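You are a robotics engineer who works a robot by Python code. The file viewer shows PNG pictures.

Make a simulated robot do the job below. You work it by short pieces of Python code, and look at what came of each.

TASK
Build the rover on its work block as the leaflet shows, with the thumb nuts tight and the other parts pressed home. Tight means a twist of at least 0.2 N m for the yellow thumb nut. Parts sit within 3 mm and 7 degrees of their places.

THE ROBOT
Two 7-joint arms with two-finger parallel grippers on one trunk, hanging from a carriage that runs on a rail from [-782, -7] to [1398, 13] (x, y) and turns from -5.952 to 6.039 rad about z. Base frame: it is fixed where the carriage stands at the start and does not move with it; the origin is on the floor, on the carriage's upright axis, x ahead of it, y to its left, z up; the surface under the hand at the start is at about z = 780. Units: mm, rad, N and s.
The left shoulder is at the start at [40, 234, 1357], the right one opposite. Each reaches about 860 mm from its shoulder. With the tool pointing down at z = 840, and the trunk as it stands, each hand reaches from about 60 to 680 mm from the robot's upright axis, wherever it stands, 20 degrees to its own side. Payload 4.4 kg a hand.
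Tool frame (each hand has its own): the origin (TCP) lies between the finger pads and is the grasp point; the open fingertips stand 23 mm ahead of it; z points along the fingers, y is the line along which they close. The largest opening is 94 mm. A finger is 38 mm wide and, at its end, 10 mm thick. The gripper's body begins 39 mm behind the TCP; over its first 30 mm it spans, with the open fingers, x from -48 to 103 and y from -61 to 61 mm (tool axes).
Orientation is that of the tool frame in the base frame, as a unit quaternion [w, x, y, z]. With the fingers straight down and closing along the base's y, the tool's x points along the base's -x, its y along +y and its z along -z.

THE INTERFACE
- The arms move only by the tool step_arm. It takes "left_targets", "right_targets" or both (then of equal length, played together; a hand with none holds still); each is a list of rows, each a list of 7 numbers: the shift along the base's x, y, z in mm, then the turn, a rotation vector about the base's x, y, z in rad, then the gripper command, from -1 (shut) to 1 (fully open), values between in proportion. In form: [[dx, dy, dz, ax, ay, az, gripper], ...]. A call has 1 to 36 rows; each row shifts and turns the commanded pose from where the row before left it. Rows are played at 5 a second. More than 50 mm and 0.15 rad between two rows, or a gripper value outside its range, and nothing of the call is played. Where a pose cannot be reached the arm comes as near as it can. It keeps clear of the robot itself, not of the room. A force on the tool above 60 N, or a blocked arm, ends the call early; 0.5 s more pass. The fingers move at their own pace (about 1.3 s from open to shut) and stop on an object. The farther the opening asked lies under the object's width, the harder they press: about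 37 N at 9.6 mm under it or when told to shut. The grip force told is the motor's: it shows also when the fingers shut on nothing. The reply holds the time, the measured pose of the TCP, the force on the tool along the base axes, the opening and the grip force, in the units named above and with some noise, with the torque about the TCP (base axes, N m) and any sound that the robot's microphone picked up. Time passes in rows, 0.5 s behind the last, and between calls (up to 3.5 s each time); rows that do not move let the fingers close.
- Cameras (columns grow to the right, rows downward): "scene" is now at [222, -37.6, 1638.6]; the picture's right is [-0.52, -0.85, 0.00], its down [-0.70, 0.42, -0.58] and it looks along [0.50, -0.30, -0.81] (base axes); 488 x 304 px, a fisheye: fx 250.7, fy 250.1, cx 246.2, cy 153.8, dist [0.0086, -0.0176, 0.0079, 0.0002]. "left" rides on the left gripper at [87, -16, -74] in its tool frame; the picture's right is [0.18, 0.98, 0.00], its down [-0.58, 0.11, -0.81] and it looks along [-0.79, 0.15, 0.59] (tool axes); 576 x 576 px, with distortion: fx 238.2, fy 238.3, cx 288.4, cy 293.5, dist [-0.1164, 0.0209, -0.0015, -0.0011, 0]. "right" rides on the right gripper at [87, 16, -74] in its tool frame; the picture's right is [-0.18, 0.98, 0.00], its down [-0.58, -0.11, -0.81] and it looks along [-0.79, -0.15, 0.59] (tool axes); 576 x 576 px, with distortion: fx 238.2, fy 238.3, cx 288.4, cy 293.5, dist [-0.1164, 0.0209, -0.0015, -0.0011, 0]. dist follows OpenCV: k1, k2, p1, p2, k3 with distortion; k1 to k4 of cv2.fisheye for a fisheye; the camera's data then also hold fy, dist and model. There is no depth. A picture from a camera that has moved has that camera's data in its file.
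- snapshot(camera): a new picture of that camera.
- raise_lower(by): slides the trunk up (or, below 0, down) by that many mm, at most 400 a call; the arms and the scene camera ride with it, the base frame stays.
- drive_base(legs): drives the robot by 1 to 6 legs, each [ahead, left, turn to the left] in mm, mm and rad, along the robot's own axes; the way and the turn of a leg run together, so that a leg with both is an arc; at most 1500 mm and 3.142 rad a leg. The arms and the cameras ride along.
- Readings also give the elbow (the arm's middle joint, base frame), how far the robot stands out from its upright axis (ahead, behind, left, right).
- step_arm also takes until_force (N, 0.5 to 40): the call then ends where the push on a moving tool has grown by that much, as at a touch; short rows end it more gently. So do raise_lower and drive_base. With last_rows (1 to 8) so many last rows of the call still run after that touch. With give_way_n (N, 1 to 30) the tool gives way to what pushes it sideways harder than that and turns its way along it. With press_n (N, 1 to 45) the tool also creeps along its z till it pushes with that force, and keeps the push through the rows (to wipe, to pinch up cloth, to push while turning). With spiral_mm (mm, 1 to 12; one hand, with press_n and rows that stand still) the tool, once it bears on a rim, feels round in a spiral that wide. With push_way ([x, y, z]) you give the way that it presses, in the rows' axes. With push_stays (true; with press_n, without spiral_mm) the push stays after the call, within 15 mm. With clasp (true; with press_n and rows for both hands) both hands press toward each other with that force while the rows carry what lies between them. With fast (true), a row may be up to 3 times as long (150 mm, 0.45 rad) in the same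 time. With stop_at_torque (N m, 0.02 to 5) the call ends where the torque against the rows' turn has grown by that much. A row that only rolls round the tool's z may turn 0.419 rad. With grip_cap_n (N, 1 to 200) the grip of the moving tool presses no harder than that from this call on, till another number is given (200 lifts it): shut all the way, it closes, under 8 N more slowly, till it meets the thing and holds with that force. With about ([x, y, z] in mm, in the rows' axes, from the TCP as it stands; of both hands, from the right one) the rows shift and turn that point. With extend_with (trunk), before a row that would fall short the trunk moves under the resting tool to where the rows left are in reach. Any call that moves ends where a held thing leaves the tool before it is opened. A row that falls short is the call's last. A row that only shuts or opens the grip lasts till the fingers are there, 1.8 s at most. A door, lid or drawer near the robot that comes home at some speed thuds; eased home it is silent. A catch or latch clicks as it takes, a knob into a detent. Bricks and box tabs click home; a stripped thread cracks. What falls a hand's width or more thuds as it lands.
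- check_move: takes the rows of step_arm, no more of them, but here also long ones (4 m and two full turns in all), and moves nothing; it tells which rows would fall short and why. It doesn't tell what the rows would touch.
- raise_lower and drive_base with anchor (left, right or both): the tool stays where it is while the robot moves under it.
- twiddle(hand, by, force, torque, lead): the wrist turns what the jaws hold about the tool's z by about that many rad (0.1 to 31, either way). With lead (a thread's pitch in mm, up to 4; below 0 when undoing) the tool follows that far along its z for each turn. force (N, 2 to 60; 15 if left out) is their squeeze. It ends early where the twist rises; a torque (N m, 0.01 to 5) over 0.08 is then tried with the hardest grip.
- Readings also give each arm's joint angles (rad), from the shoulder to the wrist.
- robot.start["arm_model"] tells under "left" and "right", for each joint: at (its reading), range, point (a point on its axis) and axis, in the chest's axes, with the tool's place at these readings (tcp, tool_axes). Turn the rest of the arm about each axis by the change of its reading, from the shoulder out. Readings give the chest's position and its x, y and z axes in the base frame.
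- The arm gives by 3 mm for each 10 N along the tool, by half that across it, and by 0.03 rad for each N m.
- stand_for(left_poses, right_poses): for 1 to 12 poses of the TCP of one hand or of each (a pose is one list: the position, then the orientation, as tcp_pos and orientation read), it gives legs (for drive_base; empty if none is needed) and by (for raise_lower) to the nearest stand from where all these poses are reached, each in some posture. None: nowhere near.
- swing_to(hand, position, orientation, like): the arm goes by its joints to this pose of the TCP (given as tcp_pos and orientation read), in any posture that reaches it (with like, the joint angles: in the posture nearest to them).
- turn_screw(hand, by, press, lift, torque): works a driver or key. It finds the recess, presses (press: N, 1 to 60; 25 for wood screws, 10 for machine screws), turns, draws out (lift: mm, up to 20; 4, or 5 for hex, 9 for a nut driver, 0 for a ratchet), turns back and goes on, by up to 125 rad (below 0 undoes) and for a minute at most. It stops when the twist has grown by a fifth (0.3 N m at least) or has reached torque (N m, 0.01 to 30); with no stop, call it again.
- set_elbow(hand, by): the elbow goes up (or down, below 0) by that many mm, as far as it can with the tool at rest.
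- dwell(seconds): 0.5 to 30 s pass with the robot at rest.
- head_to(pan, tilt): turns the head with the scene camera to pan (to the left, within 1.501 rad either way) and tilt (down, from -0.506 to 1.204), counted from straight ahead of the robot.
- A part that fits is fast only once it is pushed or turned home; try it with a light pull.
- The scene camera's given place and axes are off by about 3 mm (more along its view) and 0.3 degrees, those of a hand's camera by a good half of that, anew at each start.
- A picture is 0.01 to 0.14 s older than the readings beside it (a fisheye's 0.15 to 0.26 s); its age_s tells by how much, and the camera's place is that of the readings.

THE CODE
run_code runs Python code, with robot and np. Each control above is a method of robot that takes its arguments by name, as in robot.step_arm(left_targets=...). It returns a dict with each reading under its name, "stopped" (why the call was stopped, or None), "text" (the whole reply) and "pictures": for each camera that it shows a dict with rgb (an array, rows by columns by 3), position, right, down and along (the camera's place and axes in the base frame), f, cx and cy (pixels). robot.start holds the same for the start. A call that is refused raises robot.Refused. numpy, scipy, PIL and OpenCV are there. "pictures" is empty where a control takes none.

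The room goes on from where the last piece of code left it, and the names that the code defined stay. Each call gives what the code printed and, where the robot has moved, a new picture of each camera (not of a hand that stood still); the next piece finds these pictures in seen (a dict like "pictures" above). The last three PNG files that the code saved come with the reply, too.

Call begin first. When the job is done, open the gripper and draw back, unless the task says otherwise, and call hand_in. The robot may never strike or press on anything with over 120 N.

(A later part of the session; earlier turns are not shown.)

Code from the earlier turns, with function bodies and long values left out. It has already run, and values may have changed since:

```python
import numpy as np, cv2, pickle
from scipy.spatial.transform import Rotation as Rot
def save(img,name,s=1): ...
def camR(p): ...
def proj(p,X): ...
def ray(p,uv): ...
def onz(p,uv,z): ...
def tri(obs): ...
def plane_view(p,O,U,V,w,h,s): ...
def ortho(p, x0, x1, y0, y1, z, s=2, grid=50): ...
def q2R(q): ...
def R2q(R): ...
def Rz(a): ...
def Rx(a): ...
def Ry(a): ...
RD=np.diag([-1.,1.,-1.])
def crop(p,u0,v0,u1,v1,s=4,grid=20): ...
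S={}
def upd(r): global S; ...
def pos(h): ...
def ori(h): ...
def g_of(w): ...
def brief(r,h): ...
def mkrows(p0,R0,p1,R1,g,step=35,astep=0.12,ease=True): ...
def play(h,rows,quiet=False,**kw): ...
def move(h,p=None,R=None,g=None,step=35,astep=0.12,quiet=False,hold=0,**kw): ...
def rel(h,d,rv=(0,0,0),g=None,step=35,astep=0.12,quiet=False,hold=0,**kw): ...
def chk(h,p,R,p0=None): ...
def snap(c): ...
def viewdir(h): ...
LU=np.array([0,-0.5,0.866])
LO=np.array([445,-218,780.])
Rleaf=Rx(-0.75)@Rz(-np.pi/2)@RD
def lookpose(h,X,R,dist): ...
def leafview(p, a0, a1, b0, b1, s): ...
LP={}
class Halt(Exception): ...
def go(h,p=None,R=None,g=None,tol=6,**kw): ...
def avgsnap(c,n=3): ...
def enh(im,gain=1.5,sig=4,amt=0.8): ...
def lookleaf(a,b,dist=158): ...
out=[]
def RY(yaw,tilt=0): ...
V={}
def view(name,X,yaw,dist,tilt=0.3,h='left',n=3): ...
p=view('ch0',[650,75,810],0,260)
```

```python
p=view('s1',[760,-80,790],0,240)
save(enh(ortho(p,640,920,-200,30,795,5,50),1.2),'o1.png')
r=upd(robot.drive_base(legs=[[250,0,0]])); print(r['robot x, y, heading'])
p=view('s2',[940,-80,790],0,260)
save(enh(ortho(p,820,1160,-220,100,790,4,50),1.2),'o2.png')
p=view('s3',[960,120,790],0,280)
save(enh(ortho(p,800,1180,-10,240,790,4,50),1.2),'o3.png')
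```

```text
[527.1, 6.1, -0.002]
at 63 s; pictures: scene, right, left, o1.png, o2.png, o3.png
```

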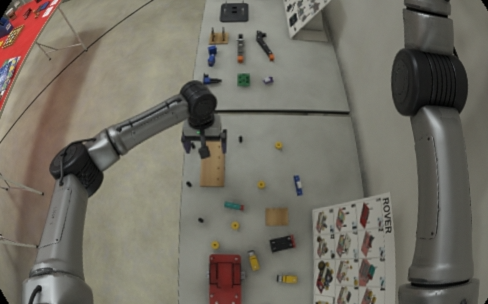

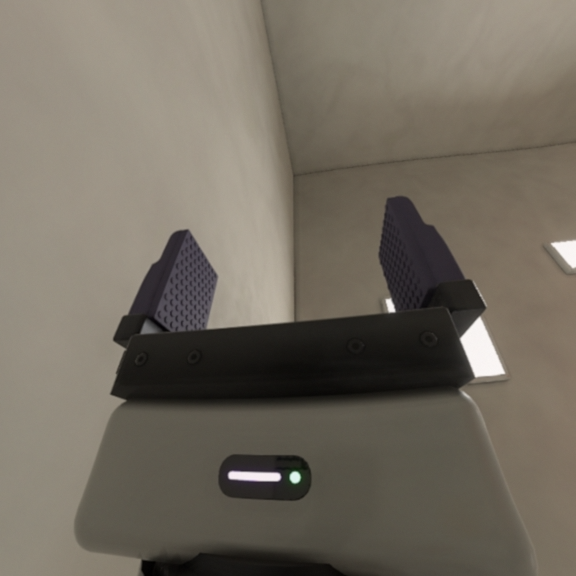

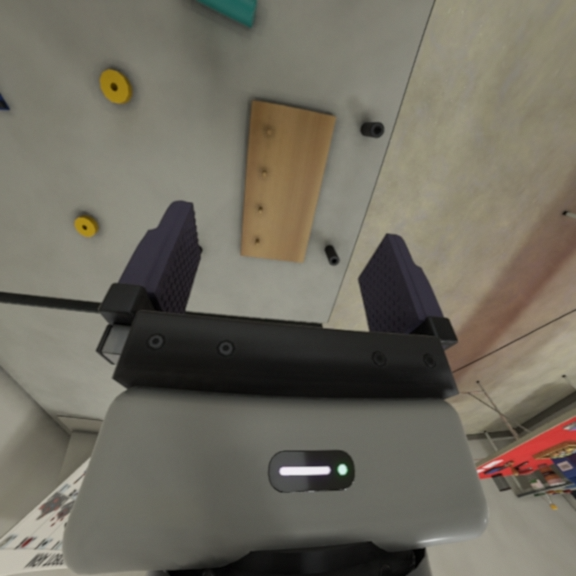

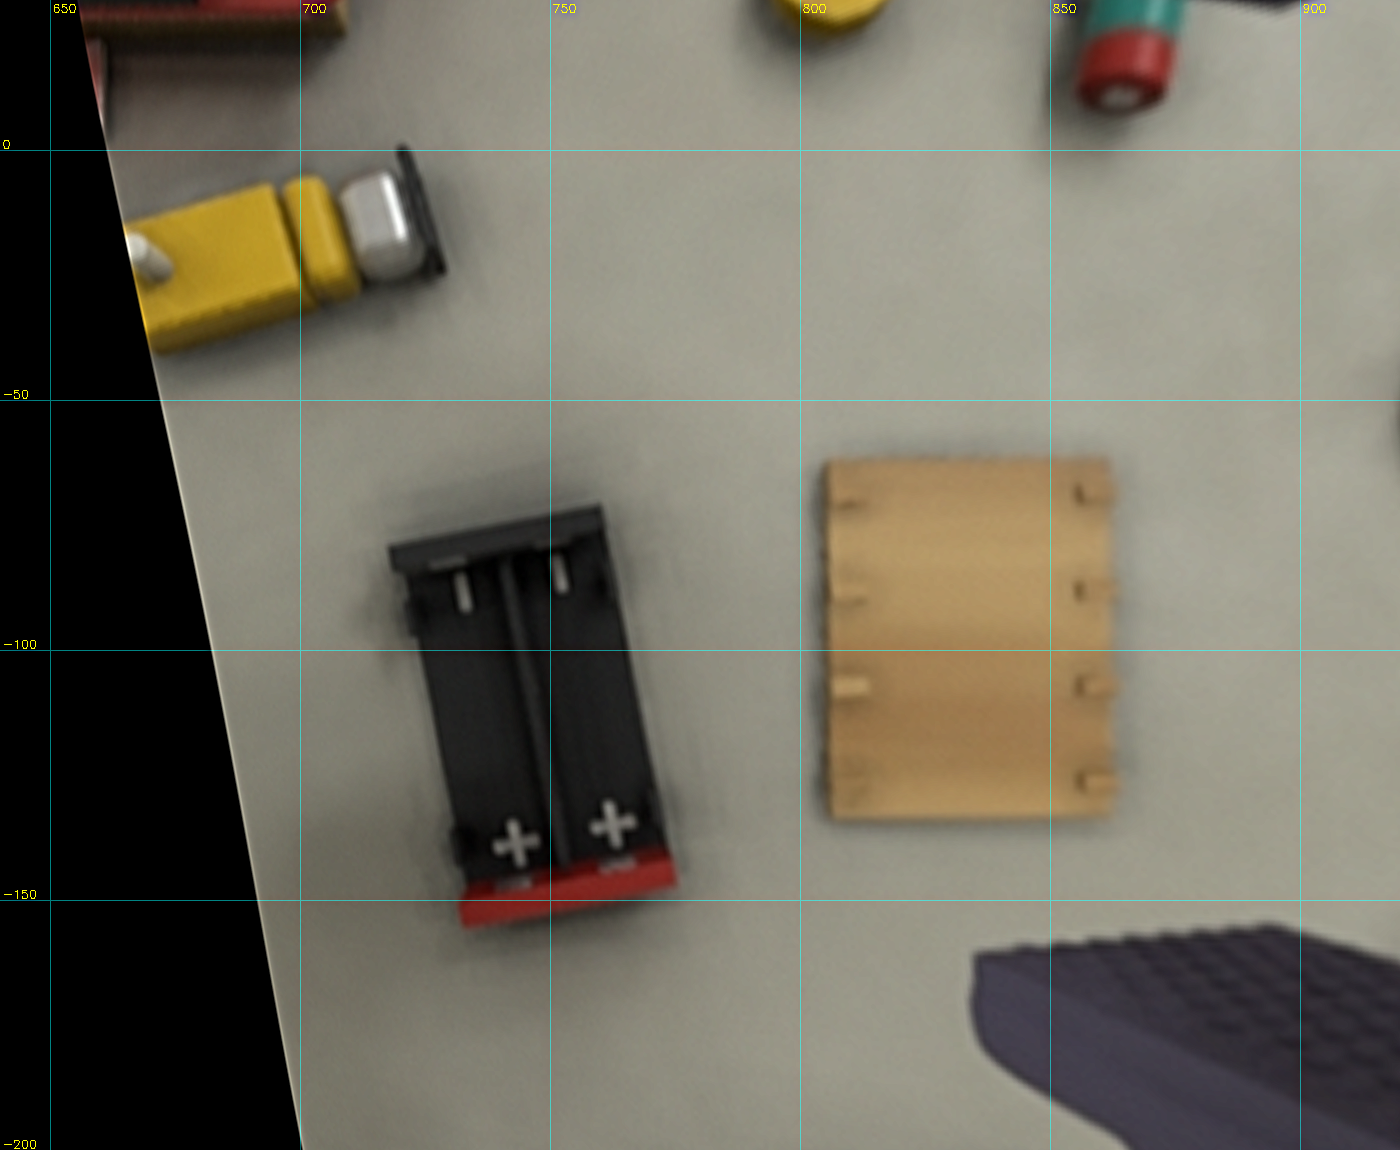

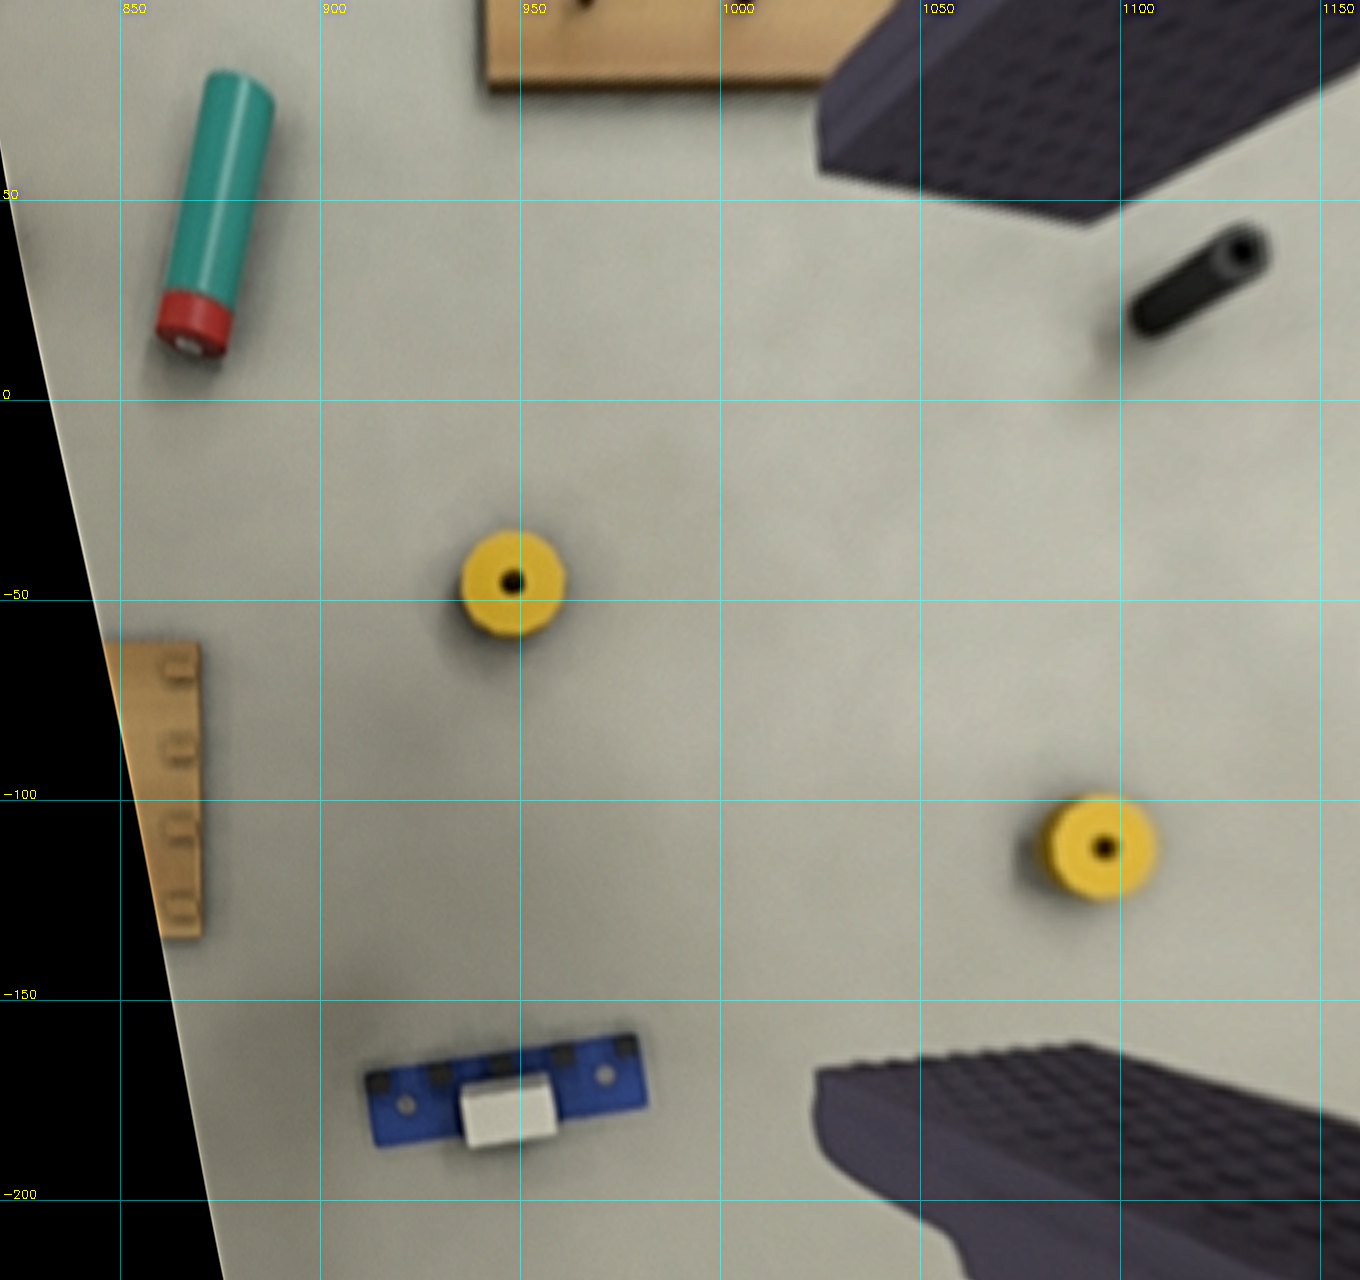

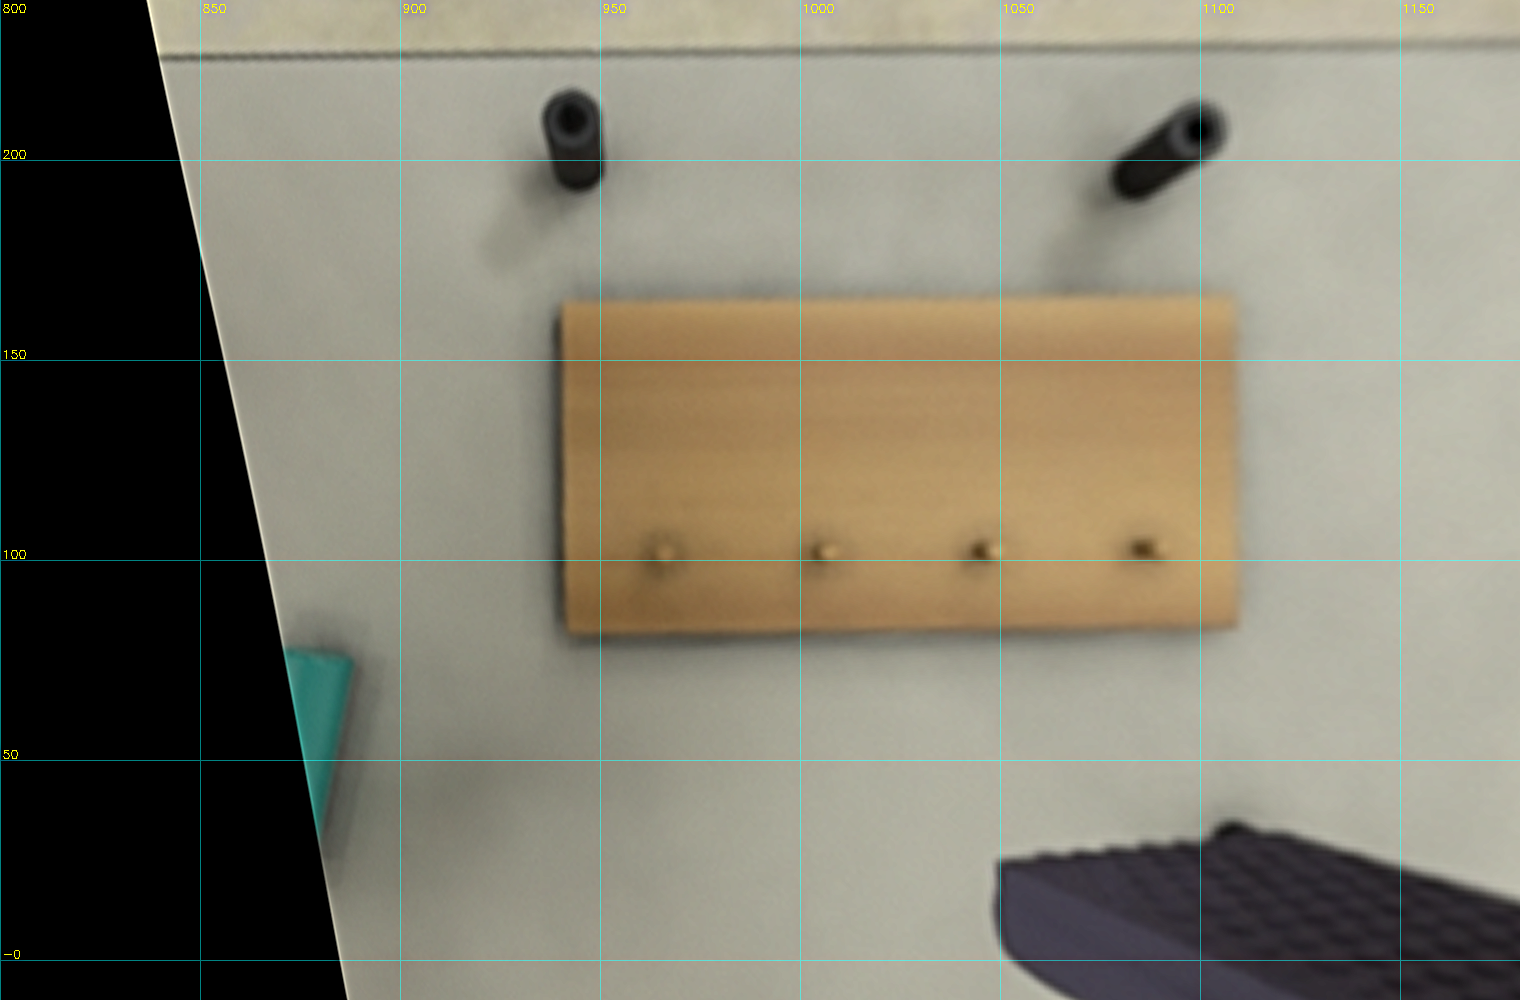

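```python
go('left',[950,120,1020],RY(0,0.3),quiet=True)
r=upd(robot.drive_base(legs=[[-560,0,0]])); print(r['robot x, y, heading'])
p=view('s4',[430,90,790],0,260)
save(enh(ortho(p,330,600,0,200,795,5,50),1.2),'o1.png')
p=view('s5',[350,-90,790],0,250)
save(enh(ortho(p,240,560,-190,0,790,4.5,50),1.2),'o2.png')
r=upd(robot.drive_base(legs=[[-200,0,0]])); print(r['robot x, y, heading'])
p=view('s6',[170,-30,790],0,240)
p2=view('s7',[260,90,790],0,240)
save(np.hstack([enh(ortho(p,70,270,-110,50,790,4.5,50),1.2),enh(ortho(p2,180,360,10,170,800,4.5,50),1.2)]),'o3.png')
```

```text
[-31.5, -2.0, 0.003]
[-229.9, -1.1, -0.006]
at 76 s; pictures: scene, right, left, o1.png, o2.png, o3.png
```

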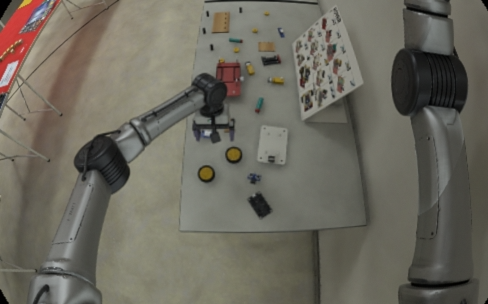

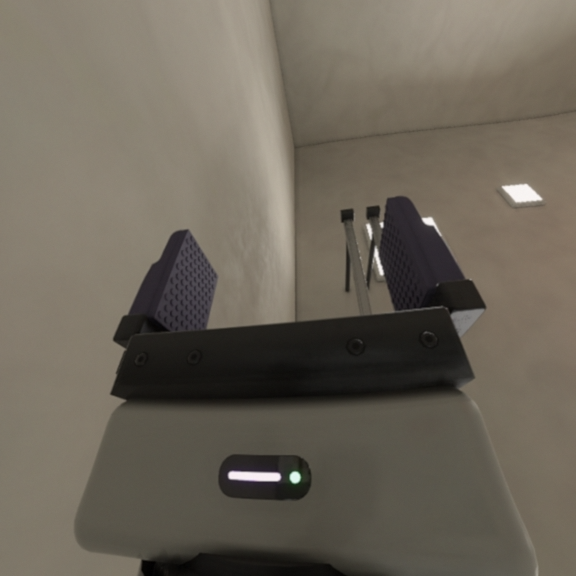

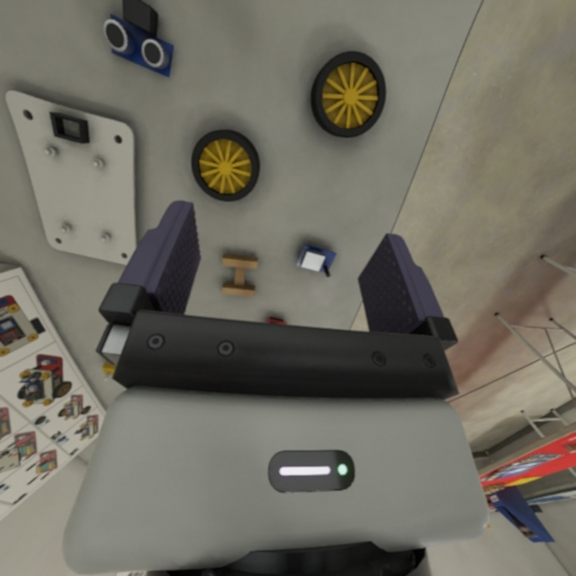

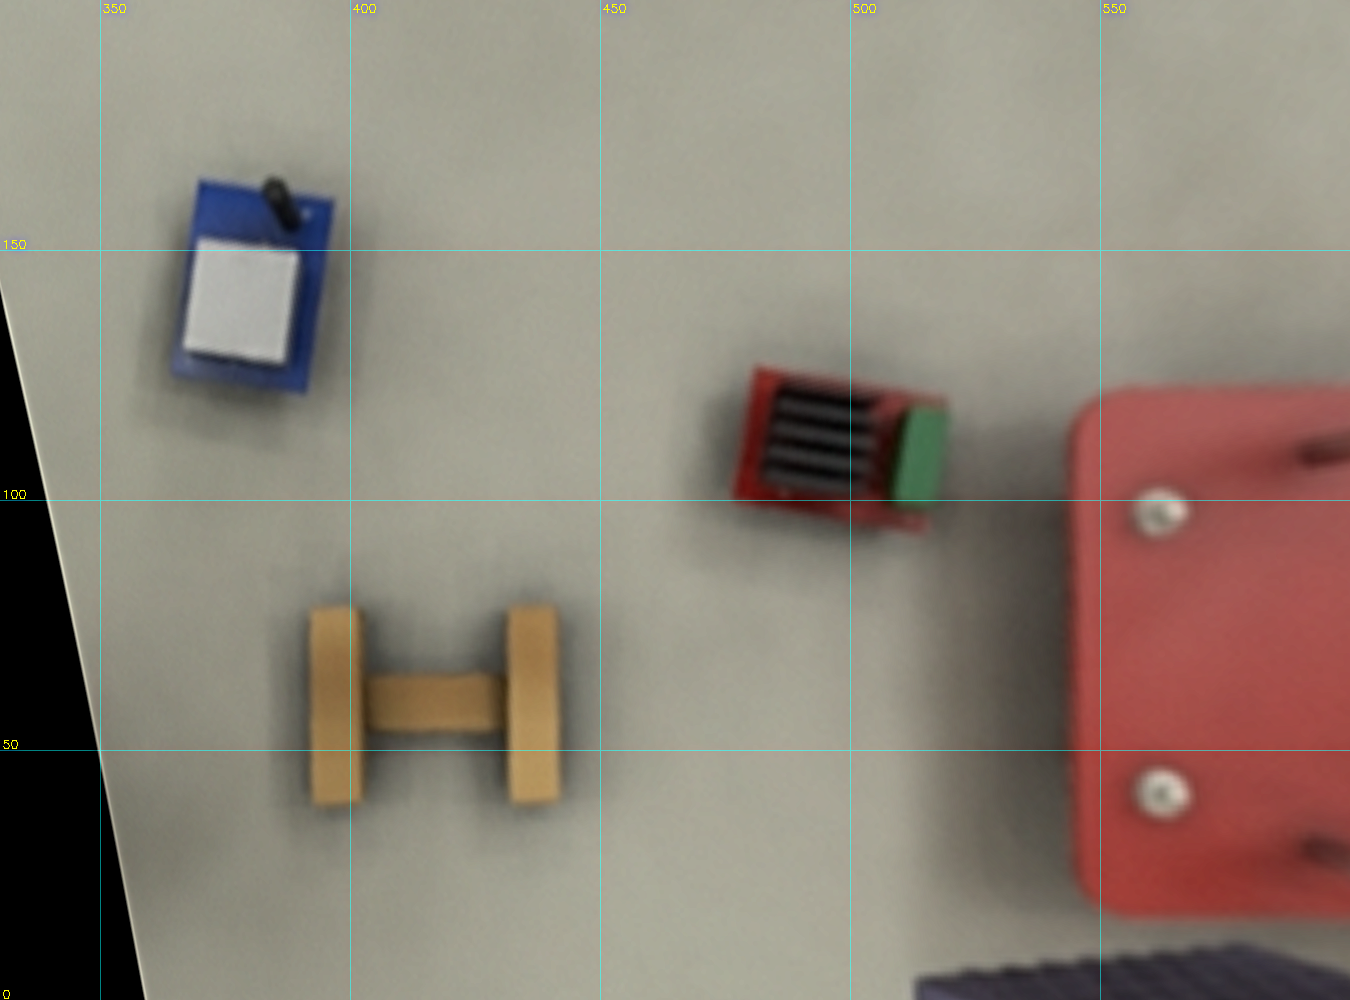

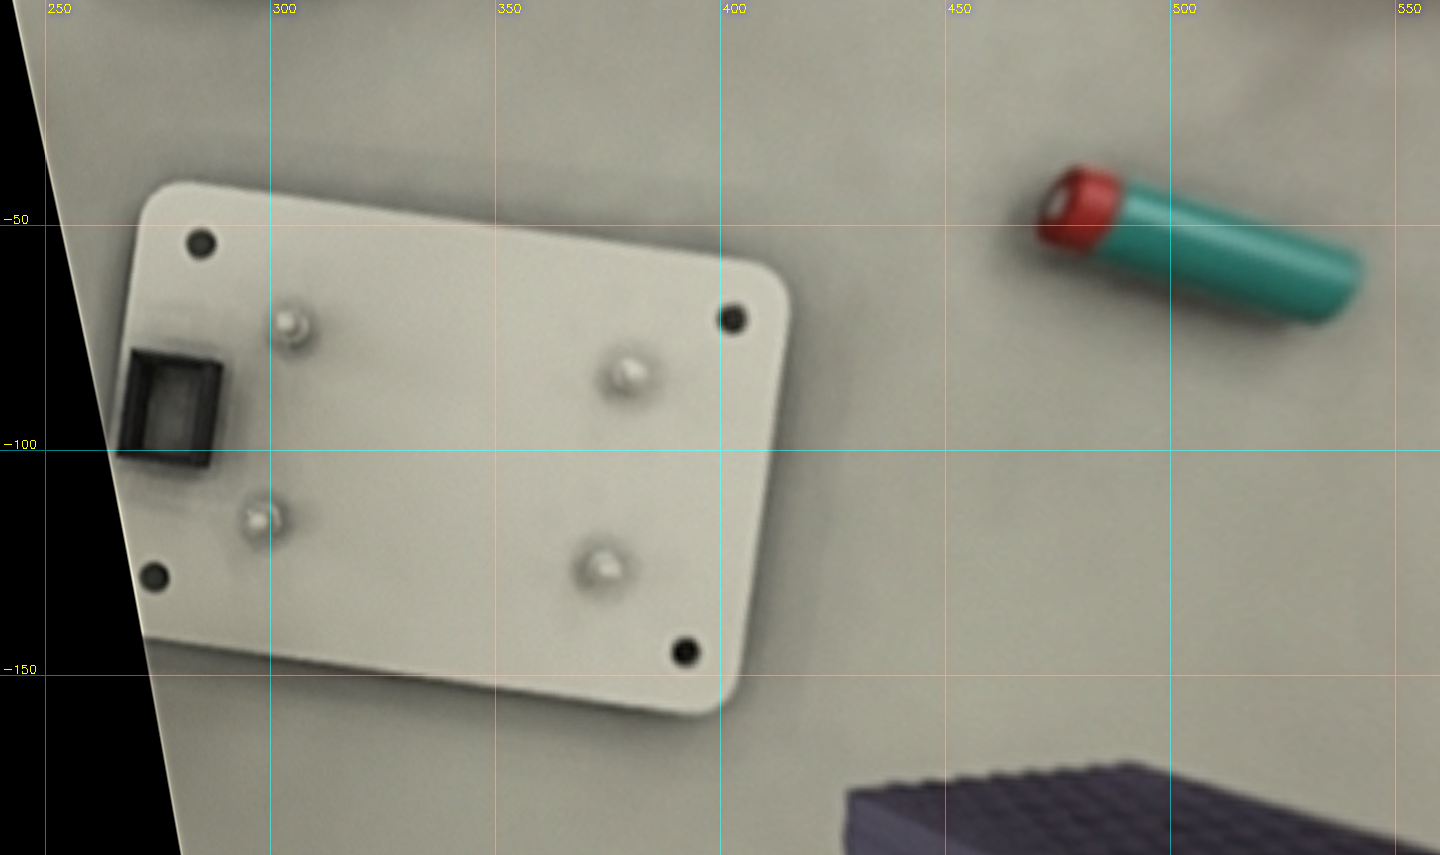

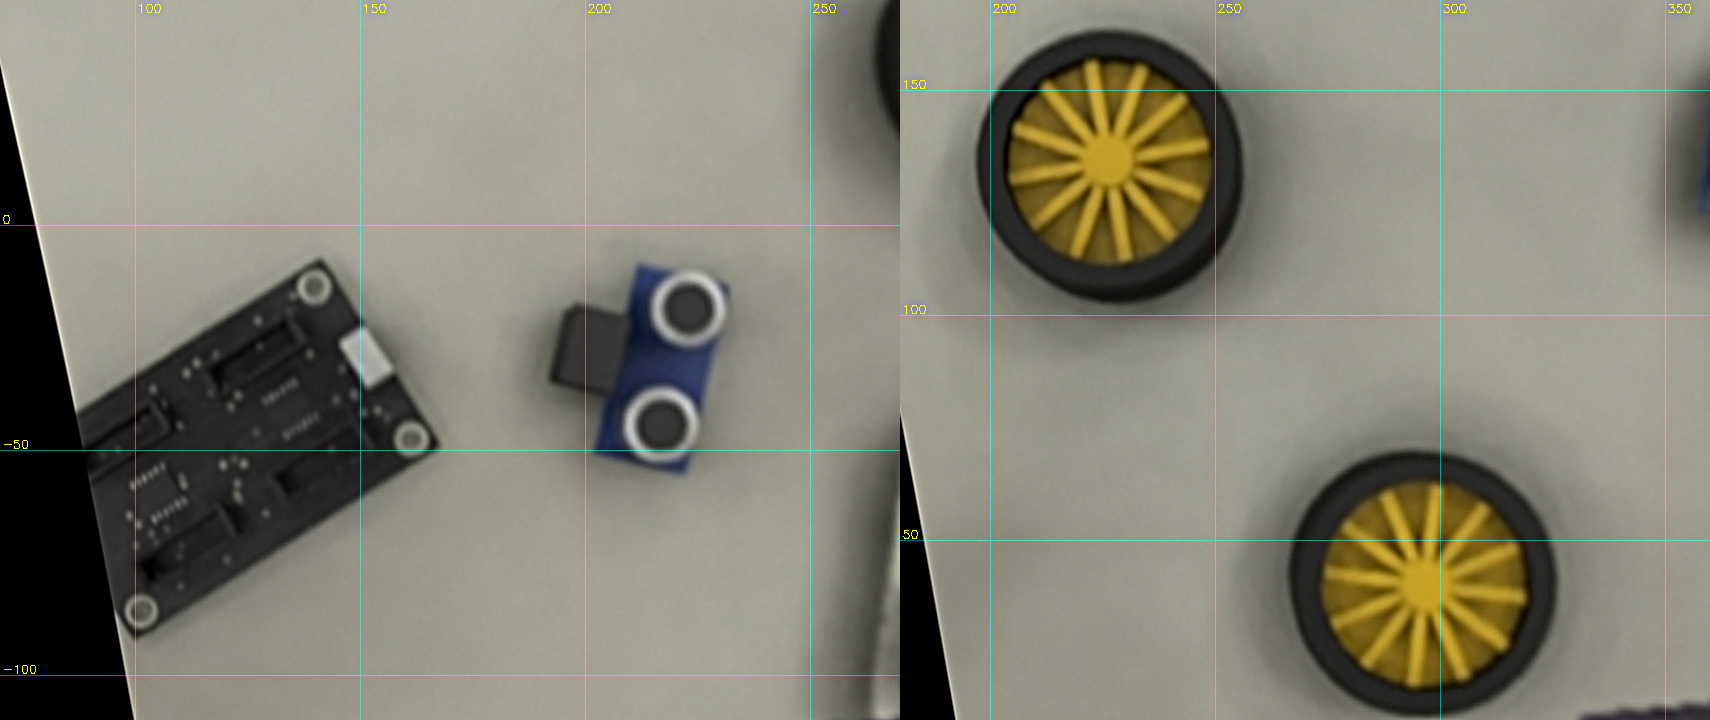

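```python
go('left',[260,100,1020],RY(0,0.0),quiet=True)
r=upd(robot.drive_base(legs=[[560,0,0]])); print(r['robot x, y, heading'])
CAL=[]
Xc=np.array([778,73,790.])
for i,(yaw,dist,tilt) in enumerate([(0,240,0.0),(0,215,0.3),(0.8,300,-0.2),(1.5,230,0.0),(0.0,330,-0.25),(-0.8,225,0.2),(-1.57,240,0.0),(-1.57,310,-0.2),(-2.3,225,0.2),(-3.1,240,0.0),(-3.1,320,-0.2),(-3.8,230,0.1)]):
    R=RY(yaw,tilt); pt=lookpose('left',Xc,R,dist)
    assert pt[2]>905, pt
    p=view('cal%d'%i,Xc,yaw,dist,tilt); CAL.append(p); print(i,p['tcp'],S['left_joint angles'])
ims=[ortho(p,720,840,10,130,790,3,0) for p in CAL]
save(np.vstack([np.hstack(ims[i:i+4]) for i in (0,4,8)]),'o1.png')
```

```text
[328.4, 1.8, 0.004]
0 [792.2  75.1 945.8] [0.937, 0.436, -1.431, 1.662, 0.997, -1.482, 1.213]
1 [839.8  75.8 909.5] [0.955, 0.269, -1.386, 1.171, 1.255, -1.541, 0.874]
2 [747.   41.3 995.6] [0.918, 0.353, -1.414, 1.878, 0.806, -1.789, 2.22]
3 [776.   91.4 935.2] [0.721, 0.443, -1.19, 1.717, 0.822, -1.62, 2.604]
4 [ 706.7   70.1 1017.3] [1.007, 0.518, -1.555, 2.155, 0.77, -1.634, 1.611]
5 [814.   41.1 926.6] [1.098, 0.243, -1.656, 1.36, 1.232, -1.473, 0.38]
6 [779.8  57.5 943.5] [1.161, 0.401, -1.763, 1.686, 1.126, -1.281, -0.178]
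7 [ 775.7  123.3 1006.8] [1.197, 0.682, -1.66, 1.901, 1.248, -1.176, -0.318]
8 [750.2  34.9 922.5] [1.206, 0.269, -1.943, 1.709, 0.991, -1.342, -0.66]
9 [762.8  70.7 944.1] [1.332, 0.393, -2.009, 1.756, 1.218, -1.107, -1.606]
10 [ 831.4   78.4 1015. ] [1.415, 0.377, -1.873, 1.513, 1.635, -1.286, -1.977]
11 [751.2  89.5 931.2] [1.333, 0.454, -2.075, 1.838, 1.068, -1.004, -2.203]
at 105 s; pictures: scene, right, left, o1.png
```

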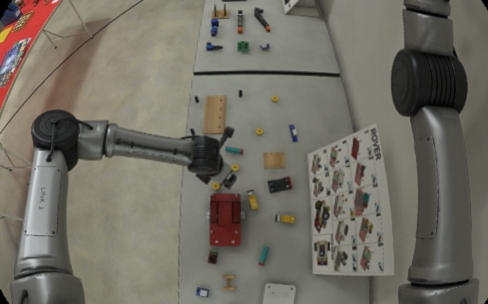

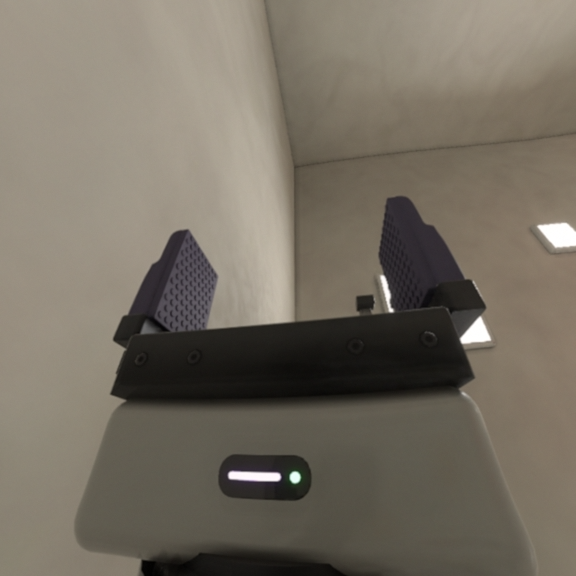

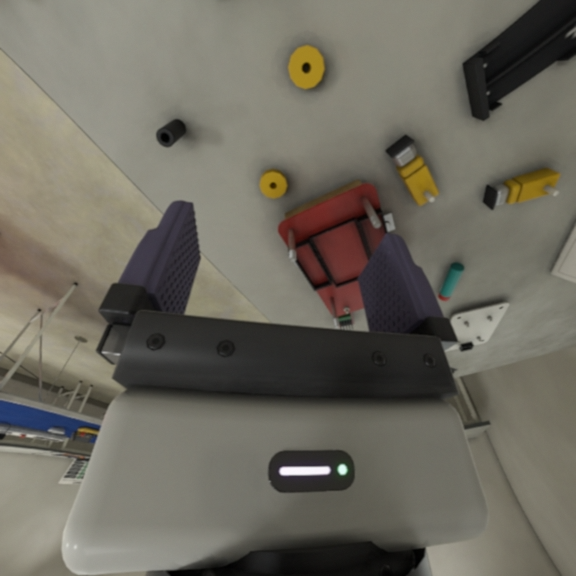

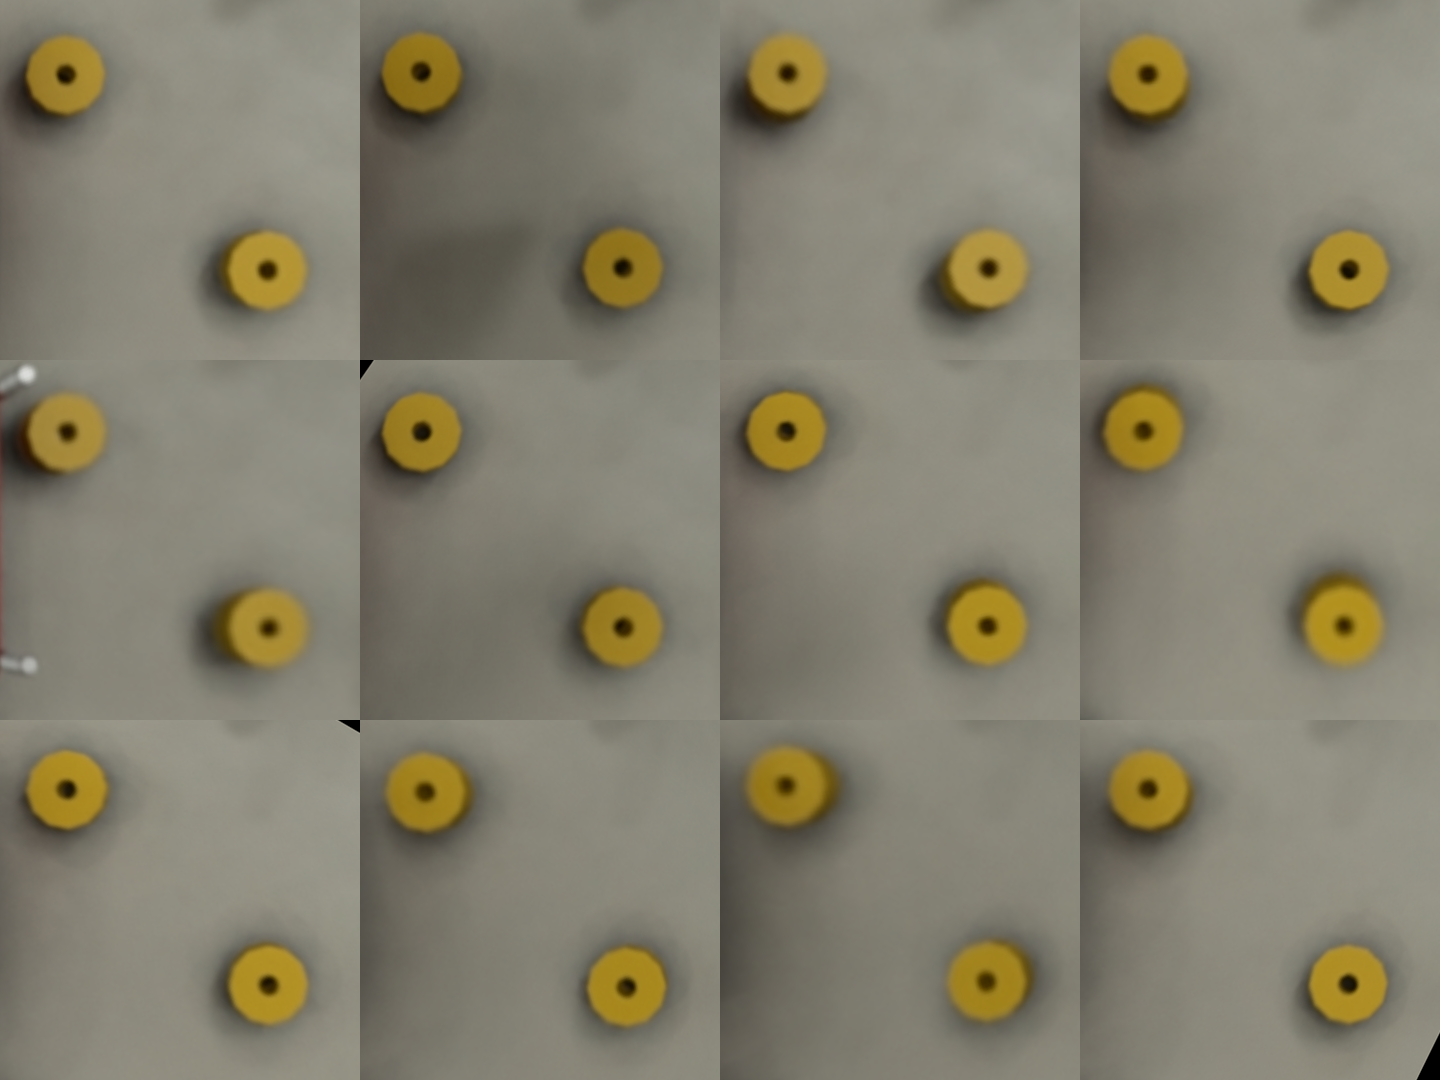

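```python
from scipy.optimize import least_squares
def holecen(p,X,rad=5.5,s=8):
    X=np.array(X,float)
    for it in range(3):
        w=2*rad+2
        im=plane_view(p,[X[0]-w/2,X[1]+w/2,X[2]],[1,0,0],[0,-1,0],w,w,s).astype(float)
        g=im[...,0]; uu,vv=np.meshgrid(np.arange(g.shape[1])/s-w/2,w/2-np.arange(g.shape[0])/s)
        rr=np.hypot(uu,vv); bg=np.median(g[(rr>rad-1)&(rr<rad+1)]); lo=g[rr<rad].min()
        wt=np.clip(((bg-g)/(bg-lo+1e-6)-0.2)/0.3,0,1)*(rr<rad)
        if wt.sum()<1: return None,0
        X[:2]+=[(wt*uu).sum()/wt.sum(),(wt*vv).sum()/wt.sum()]
    yel=np.median(im[(rr>rad-1)&(rr<rad+1)],0)
    return X,(yel[0]-yel[2])
NUT0=np.array([[742,106,790],[809,41,790],[948,-45,790],[1096,-112,790.]])
OBS=[]
for i,p in enumerate(CAL+[V['ch0'],V['s2'],V['s3']]):
    for j,X in enumerate(NUT0):
        uv=proj(p,X)
        if not(8<uv[0]<568 and 8<uv[1]<320): continue
        c,y=holecen(p,X)
        if c is None or y<60 or np.linalg.norm(c-X)>3: continue
        OBS.append((p,j,proj(p,c),i)); print(i,j,np.round(c,2),np.round(uv))
def corr(p,x):
    q=dict(p); R=camR(p)  # rows: camera axes in base
    q['position']=p['position']+R.T@x[:3]
    Rn=Rot.from_rotvec(x[3:6]).as_matrix()@R
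    q['right'],q['down'],q['along']=Rn
    return q
def res(x):
    P=x[6:].reshape(-1,3); o=[]
    for p,j,uv,i in OBS: o+=list((proj(corr(p,x),P[j])-uv)/0.4)
    o+=list(x[:3]/1.7)+list(x[3:6]/0.003)+list((P-NUT0).ravel()/10)
    return np.array(o)
sol=least_squares(res,np.r_[np.zeros(6),NUT0.ravel()],x_scale=np.r_[1,1,1,.003,.003,.003,np.ones(12)])
print(sol.x[:3],sol.x[3:6]*1000,sol.x[6:].reshape(-1,3))
rr=sol.fun[:2*len(OBS)].reshape(-1,2)*0.4
for o,e in zip(OBS,rr): print(o[3],o[1],np.round(e,2))
print(np.sqrt(np.diag(np.linalg.inv(sol.jac.T@sol.jac))))
```

```text
0 0 [741.81 105.24 790.  ] [341.  93.]
0 1 [809.08  40.02 790.  ] [251. 158.]
1 0 [740.26 106.16 790.  ] [342.  86.]
1 1 [807.44  40.92 790.  ] [244. 165.]
2 0 [742.45 105.77 790.  ] [331. 137.]
2 1 [809.43  40.69 790.  ] [245. 121.]
3 0 [742.47 105.39 790.  ] [322. 172.]
3 1 [809.6   40.21 790.  ] [250.  79.]
4 0 [742.34 106.11 790.  ] [323. 107.]
4 1 [809.53  40.8  790.  ] [258. 149.]
5 0 [740.49 106.21 790.  ] [299.  55.]
5 1 [807.58  41.03 790.  ] [282. 183.]
5 2 [948.94 -47.55 790.  ] [292. 307.]
6 0 [742.03 106.4  790.  ] [249.  75.]
6 1 [809.11  41.45 790.  ] [313. 171.]
6 3 [1096.97 -111.38  790.  ] [448. 293.]
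7 0 [741.03 106.47 790.  ] [259.  93.]
7 1 [807.97  41.51 790.  ] [309. 161.]
7 2 [948.29 -46.34 790.  ] [377. 224.]
7 3 [1095.49 -112.25  790.  ] [426. 259.]
8 0 [742.15 106.96 790.  ] [226. 119.]
8 1 [809.42  41.76 790.  ] [338. 146.]
8 2 [950.49 -46.3  790.  ] [506. 158.]
9 0 [741.58 106.1  790.  ] [246. 161.]
9 1 [808.77  41.07 790.  ] [337.  99.]
10 0 [741.75 108.2  790.  ] [259. 150.]
10 1 [808.69  42.95 790.  ] [327. 108.]
11 0 [742.54 107.1  790.  ] [274. 185.]
11 1 [809.35  42.13 790.  ] [307.  67.]
12 0 [742.79 105.82 790.  ] [300. 221.]
12 1 [809.9   40.69 790.  ] [241. 263.]
13 2 [948.06 -45.59 790.  ] [320. 144.]
13 3 [1096.16 -111.89  790.  ] [240. 266.]
14 2 [947.68 -47.21 790.  ] [116.  87.]
14 3 [1095.38 -113.09  790.  ] [ 85. 228.]
[0.103 0.493 1.233] [-0.224 -2.462  0.705] [[ 742.166  105.779  792.387]
 [ 808.549   41.605  792.419]
 [ 948.945  -45.514  791.52 ]
 [1095.938 -110.632  791.03 ]]
0 0 [ 0.69 -0.22]
0 1 [ 0.68 -0.38]
1 0 [-0.6   0.64]
1 1 [-0.45  0.59]
2 0 [-0.01  0.13]
2 1 [0.19 0.21]
3 0 [0.04 0.61]
3 1 [0.32 1.05]
4 0 [-0.55 -0.15]
4 1 [-0.16 -0.27]
5 0 [0.62 0.31]
5 1 [0.51 0.22]
5 2 [ 0.61 -0.07]
6 0 [-0.97 -0.41]
6 1 [-0.79 -0.12]
6 3 [-0.29  0.05]
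7 0 [0.2  0.64]
7 1 [0.01 0.41]
7 2 [0.35 0.11]
7 3 [ 0.42 -0.11]
8 0 [-0.5  -0.04]
8 1 [-0.59 -0.  ]
8 2 [-0.27 -0.32]
9 0 [-0.7  -0.63]
9 1 [-0.58 -0.67]
10 0 [1.1  0.32]
10 1 [0.88 0.48]
11 0 [ 0.68 -0.29]
11 1 [ 1.   -1.03]
12 0 [-0.31 -0.46]
12 1 [-0.27 -0.38]
13 2 [-0.29  0.  ]
13 3 [ 0.08 -0.11]
14 2 [-0.41 -0.23]
14 3 [-0.13  0.1 ]
[0.281 0.474 0.588 0.002 0.001 0.001 0.126 0.143 0.472 0.132 0.143 0.507 0.275 0.275 0.726 0.612 0.532 0.982]
at 105 s; pictures: none, as the robot has not moved
```

```python
for i in range(4):
    r=robot.snapshot(camera='left'); p=r['pictures']['left']
    print(p['position'],np.round(p['along'],4).tolist(),np.round(p['right'],4).tolist(),r.get('left_tcp_pos'),r.get('left_orientation'),holecen(p,NUT0[0])[0],r.get('time_s'))
for i in range(3):
    r=upd(robot.dwell(seconds=0.5)); p=snap('left'); print(r['left_tcp_pos'],r['left_orientation'],p['position'],np.round(p['along'],4).tolist(),holecen(p,NUT0[0])[0])
for p in CAL:
    Rt=p['R']; print(np.round(Rt.T@(p['position']-p['tcp']),2), np.round(Rt.T@p['along'],4))
```

```text
[ 823.2   54.4 1012.8] [-0.6702, 0.3272, -0.6662] [-0.4548, -0.8904, 0.0202] None None [742.523 107.096 790.   ] None
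[ 823.2   54.4 1012.8] [-0.6702, 0.3272, -0.6662] [-0.4548, -0.8904, 0.0202] None None [742.515 107.098 790.   ] None
[ 823.2   54.4 1012.8] [-0.6702, 0.3272, -0.6662] [-0.4548, -0.8904, 0.0202] None None [742.537 107.084 790.   ] None
[ 823.2   54.4 1012.8] [-0.6702, 0.3272, -0.6662] [-0.4548, -0.8904, 0.0202] None None [742.521 107.093 790.   ] None
[751.0, 89.2, 931.1] [0.017, 0.946, -0.321, 0.047] [ 823.1   54.1 1012.7] [-0.6703, 0.3274, -0.666] [742.462 107.038 790.   ]
[751.1, 89.2, 931.1] [0.017, 0.946, -0.321, 0.047] [ 823.2   54.1 1012.7] [-0.6704, 0.3272, -0.666] [742.547 107.063 790.   ]
[751.1, 89.2, 931.1] [0.017, 0.946, -0.321, 0.047] [ 823.2   54.1 1012.7] [-0.6704, 0.3272, -0.6659] [742.538 107.063 790.   ]
[ 85.72 -17.45 -74.06] [-0.791  0.148  0.594]
[ 87.98 -15.32 -72.33] [-0.792  0.148  0.592]
[ 87.22 -15.66 -74.06] [-0.793  0.146  0.591]
[ 87.36 -15.97 -73.25] [-0.792  0.15   0.592]
[ 86.99 -16.03 -76.24] [-0.792  0.148  0.592]
[ 87.56 -17.52 -72.85] [-0.792  0.151  0.591]
[ 86.74 -16.62 -74.09] [-0.791  0.151  0.593]
[ 87.24 -16.42 -72.94] [-0.791  0.149  0.593]
[ 87.41 -16.3  -74.19] [-0.792  0.148  0.592]
[ 85.77 -15.91 -73.64] [-0.791  0.149  0.593]
[ 86.83 -16.42 -74.35] [-0.793  0.146  0.591]
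[ 86.25 -15.81 -73.39] [-0.794  0.147  0.59 ]
at 107 s; pictures: scene
```

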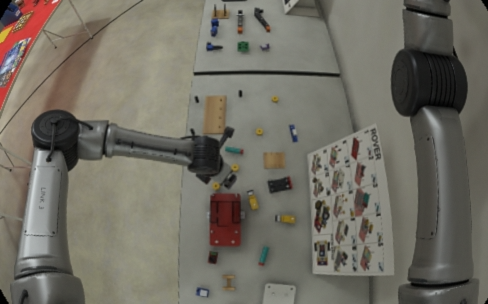

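```python
Ms=np.array([camR(p)@p['R'] for p in CAL]); Mm=Rot.from_matrix(Ms).mean().as_matrix()
cm=np.mean([p['R'].T@(p['position']-p['tcp']) for p in CAL],0); print(cm,Mm)
def blend(p,wp,wr):
    q=dict(p); q['position']=(1-wp)*p['position']+wp*(p['tcp']+p['R']@cm)
    R0=camR(p); R1=Mm@p['R'].T
    Rn=Rot.from_rotvec(wr*Rot.from_matrix(R1@R0.T).as_rotvec()).as_matrix()@R0
    q['right'],q['down'],q['along']=Rn; return q
OBS0=list(OBS)
for wp,wr in [(0,0),(1,1),(0.5,0.5),(1,0),(0,1),(0.5,0),(-0.5,0),(0.25,0.25)]:
    OBS=[(blend(p,wp,wr),j,uv,i) for p,j,uv,i in OBS0]
    s=least_squares(res,np.r_[np.zeros(6),NUT0.ravel()],x_scale=np.r_[1,1,1,.003,.003,.003,np.ones(12)])
    print(wp,wr,'rms px',np.sqrt(np.mean((s.fun[:2*len(OBS)]*0.4)**2)).round(3),s.x[:3],s.x[3:6]*1000,s.x[6:12])
for p in CAL: print(np.round(p['position']-(p['tcp']+p['R']@cm),2), np.round(1000*Rot.from_matrix(camR(p).T@Mm@p['R'].T).as_rotvec(),1))
```

```text
[ 86.922 -16.286 -73.782] [[ 0.184  0.983 -0.001]
 [-0.582  0.108 -0.806]
 [-0.792  0.148  0.592]]
0 0 rms px 0.489 [0.103 0.493 1.233] [-0.224 -2.462  0.705] [742.166 105.779 792.387 808.549  41.605 792.419]
1 1 rms px 0.464 [0.484 0.373 0.611] [ 0.509 -0.441  0.389] [742.261 105.939 791.111 809.185  41.185 791.074]
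0.5 0.5 rms px 0.344 [0.296 0.392 0.96 ] [ 0.197 -1.458  0.583] [742.221 105.849 791.758 808.86   41.405 791.758]
1 0 rms px 0.527 [0.189 0.714 0.863] [-2.014 -1.037 -0.761] [742.234 106.225 790.327 809.252  41.296 790.336]
0 1 rms px 0.54 [0.396 0.213 0.909] [ 2.306 -1.85   1.834] [742.185 105.506 793.185 808.493  41.483 793.165]
0.5 0 rms px 0.378 [0.149 0.556 1.091] [-1.061 -1.758  0.009] [742.208 105.991 791.366 808.892  41.461 791.391]
-0.5 0 rms px 0.757 [0.05  0.523 1.286] [ 0.504 -3.146  1.325] [742.106 105.588 793.388 808.222  41.728 793.42 ]
0.25 0.25 rms px 0.389 [0.2   0.432 1.106] [-0.    -1.961  0.653] [742.195 105.812 792.074 808.702  41.507 792.092]
[ 1.21 -1.16  0.28] [-1.3  2.1  0.4]
[-1.44  0.96 -1.07] [ 0.7 -0.4 -1.7]
[-0.69  0.19  0.21] [ 0.8 -1.4 -2.4]
[-0.35 -0.41 -0.53] [ 0.3 -0.3  1.7]
[-0.67  0.24  2.37] [-0.4 -0.3  0.2]
[-1.46 -0.28 -0.78] [ 1.2 -2.3  1.3]
[-0.34 -0.18  0.31] [ 1.8 -0.9  2.6]
[-0.14  0.14 -0.89] [ 1.2 -1.1  0.4]
[0.26 0.31 0.5 ] [0.9 0.6 0.6]
[-1.14 -0.42 -0.15] [ 0.6 -1.   0.9]
[0.02 0.13 0.57] [ 0.2  1.  -2.7]
[-0.79  0.01 -0.46] [ 1.5  1.7 -1.8]
at 107 s; pictures: none, as the robot has not moved
```

```python
XC=np.array([0.3,0.4,0.95,0.0002,-0.00146,0.00058])
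def fuse(p): return corr(blend(p,0.5,0.5),XC)
def pic(h='left',n=2):
    p=avgsnap(h,n); p['tcp']=pos(h); p['R']=ori(h); q=fuse(p); q['raw']=p; return q
go('left',[780,73,930],RY(-1.57),hold=2,quiet=True)
p0=pic(); A0=holecen(p0,[742.2,105.9,791])[0]; B0=holecen(p0,[808.9,41.4,791])[0]
cum=np.zeros(3); t0=pos('left'); c0=p0['raw']['position']
for d in [(0,0,0),(0,0,0),(1,0,0),(1,0,0),(0.3,0,0),(0,1,0),(0,-0.5,0),(-5,0,0),(10,0,0),(0,10,0),(-7.3,-10.5,0),(0,0,30),(0,0,-30),(0,0,0),(40,0,0),(-40,0,0)]:
    rel('left',d,hold=1,quiet=True); cum+=d
    p=pic(); q=dict(p0); q['rgb']=p['rgb']; q['position']=p0['position']+cum
    a=holecen(q,A0)[0]; b=holecen(q,B0)[0]
    print(d,'true-cmd',np.round(A0-a,2)[:2],np.round(B0-b,2)[:2],'tcp-cmd',np.round(pos('left')-t0-cum,2),'cam-cmd',np.round(p['raw']['position']-c0-cum,2),S['chest position'])
```

```text
(0, 0, 0) true-cmd [-0.09  0.2 ] [-0.28  0.05] tcp-cmd [-0.2  0.1  0. ] cam-cmd [0.1 0.1 0. ] [328.6, 3.1, 1358.2]
(0, 0, 0) true-cmd [-0.01  0.18] [-0.15  0.01] tcp-cmd [-0.1  0.1  0.1] cam-cmd [0.1 0.2 0. ] [328.6, 3.1, 1358.2]
(1, 0, 0) true-cmd [-0.05 -1.19] [-0.17 -1.36] tcp-cmd [ 0.1 -1.5 -1.8] cam-cmd [-0.6 -0.3  0.4] [328.6, 3.0, 1358.2]
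(1, 0, 0) true-cmd [ 0.25 -0.85] [ 0.08 -0.98] tcp-cmd [ 0.2 -2.  -1.4] cam-cmd [-0.4 -0.2 -1.1] [328.6, 3.1, 1358.2]
(0.3, 0, 0) true-cmd [ 0.23 -0.89] [ 0.04 -1.06] tcp-cmd [-0.  -2.  -1.4] cam-cmd [-0.6 -0.3 -1. ] [328.6, 3.1, 1358.2]
(0, 1, 0) true-cmd [ 0.25 -0.61] [ 0.1  -0.72] tcp-cmd [-1.3 -1.4 -2. ] cam-cmd [ 0.3 -0.1  0.6] [328.6, 3.1, 1358.2]
(0, -0.5, 0) true-cmd [0.21 0.12] [ 0.06 -0.04] tcp-cmd [-1.3 -0.8 -2. ] cam-cmd [0.3 0.5 0.5] [328.6, 3.1, 1358.2]
(-5, 0, 0) true-cmd [-0.32  0.19] [-0.61  0.21] tcp-cmd [-1.5  0.7 -1.9] cam-cmd [-0.6 -0.2 -0.9] [328.4, 3.1, 1358.2]
(10, 0, 0) true-cmd [-0.53 -0.82] [-0.48 -1.15] tcp-cmd [-0.7 -1.3 -1.3] cam-cmd [ 0.1 -0.8  2.3] [328.4, 3.1, 1358.2]
(0, 10, 0) true-cmd [0.06 0.61] [-0.41  0.67] tcp-cmd [-0.5 -0.4 -1.1] cam-cmd [ 0.8 -0.8 -1.3] [328.5, 3.3, 1358.2]
(-7.3, -10.5, 0) true-cmd [-0.04  0.54] [-0.39  0.62] tcp-cmd [-1.4 -0.4 -0.9] cam-cmd [ 0.4  0.  -0.5] [328.6, 3.2, 1358.2]
(0, 0, 30) true-cmd [-0.63 -0.34] [-0.78 -0.57] tcp-cmd [-2.2 -2.6 -1. ] cam-cmd [-0.3  0.7 -0.1] [328.3, 2.9, 1358.5]
(0, 0, -30) true-cmd [ 0.42 -1.08] [ 0.32 -1.32] tcp-cmd [-2.1 -2.6 -0.7] cam-cmd [ 1.9 -0.9  0.1] [328.7, 3.2, 1358.6]
(0, 0, 0) true-cmd [ 0.07 -1.23] [ 0.05 -1.49] tcp-cmd [-2.4 -2.7 -0.6] cam-cmd [ 1.6 -1.   0.2] [328.6, 3.1, 1358.5]
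(40, 0, 0) true-cmd [ 1.01 -0.67] [ 0.69 -0.66] tcp-cmd [ 1.  -2.4 -1.7] cam-cmd [ 1.8 -1.  -0.9] [328.5, 3.1, 1358.5]
(-40, 0, 0) true-cmd [ 0.37 -0.24] [ 0.17 -0.34] tcp-cmd [-1.2 -1.  -1.7] cam-cmd [ 1.  -0.4 -0.1] [327.8, 4.6, 1357.1]
at 121 s; pictures: scene, left
```

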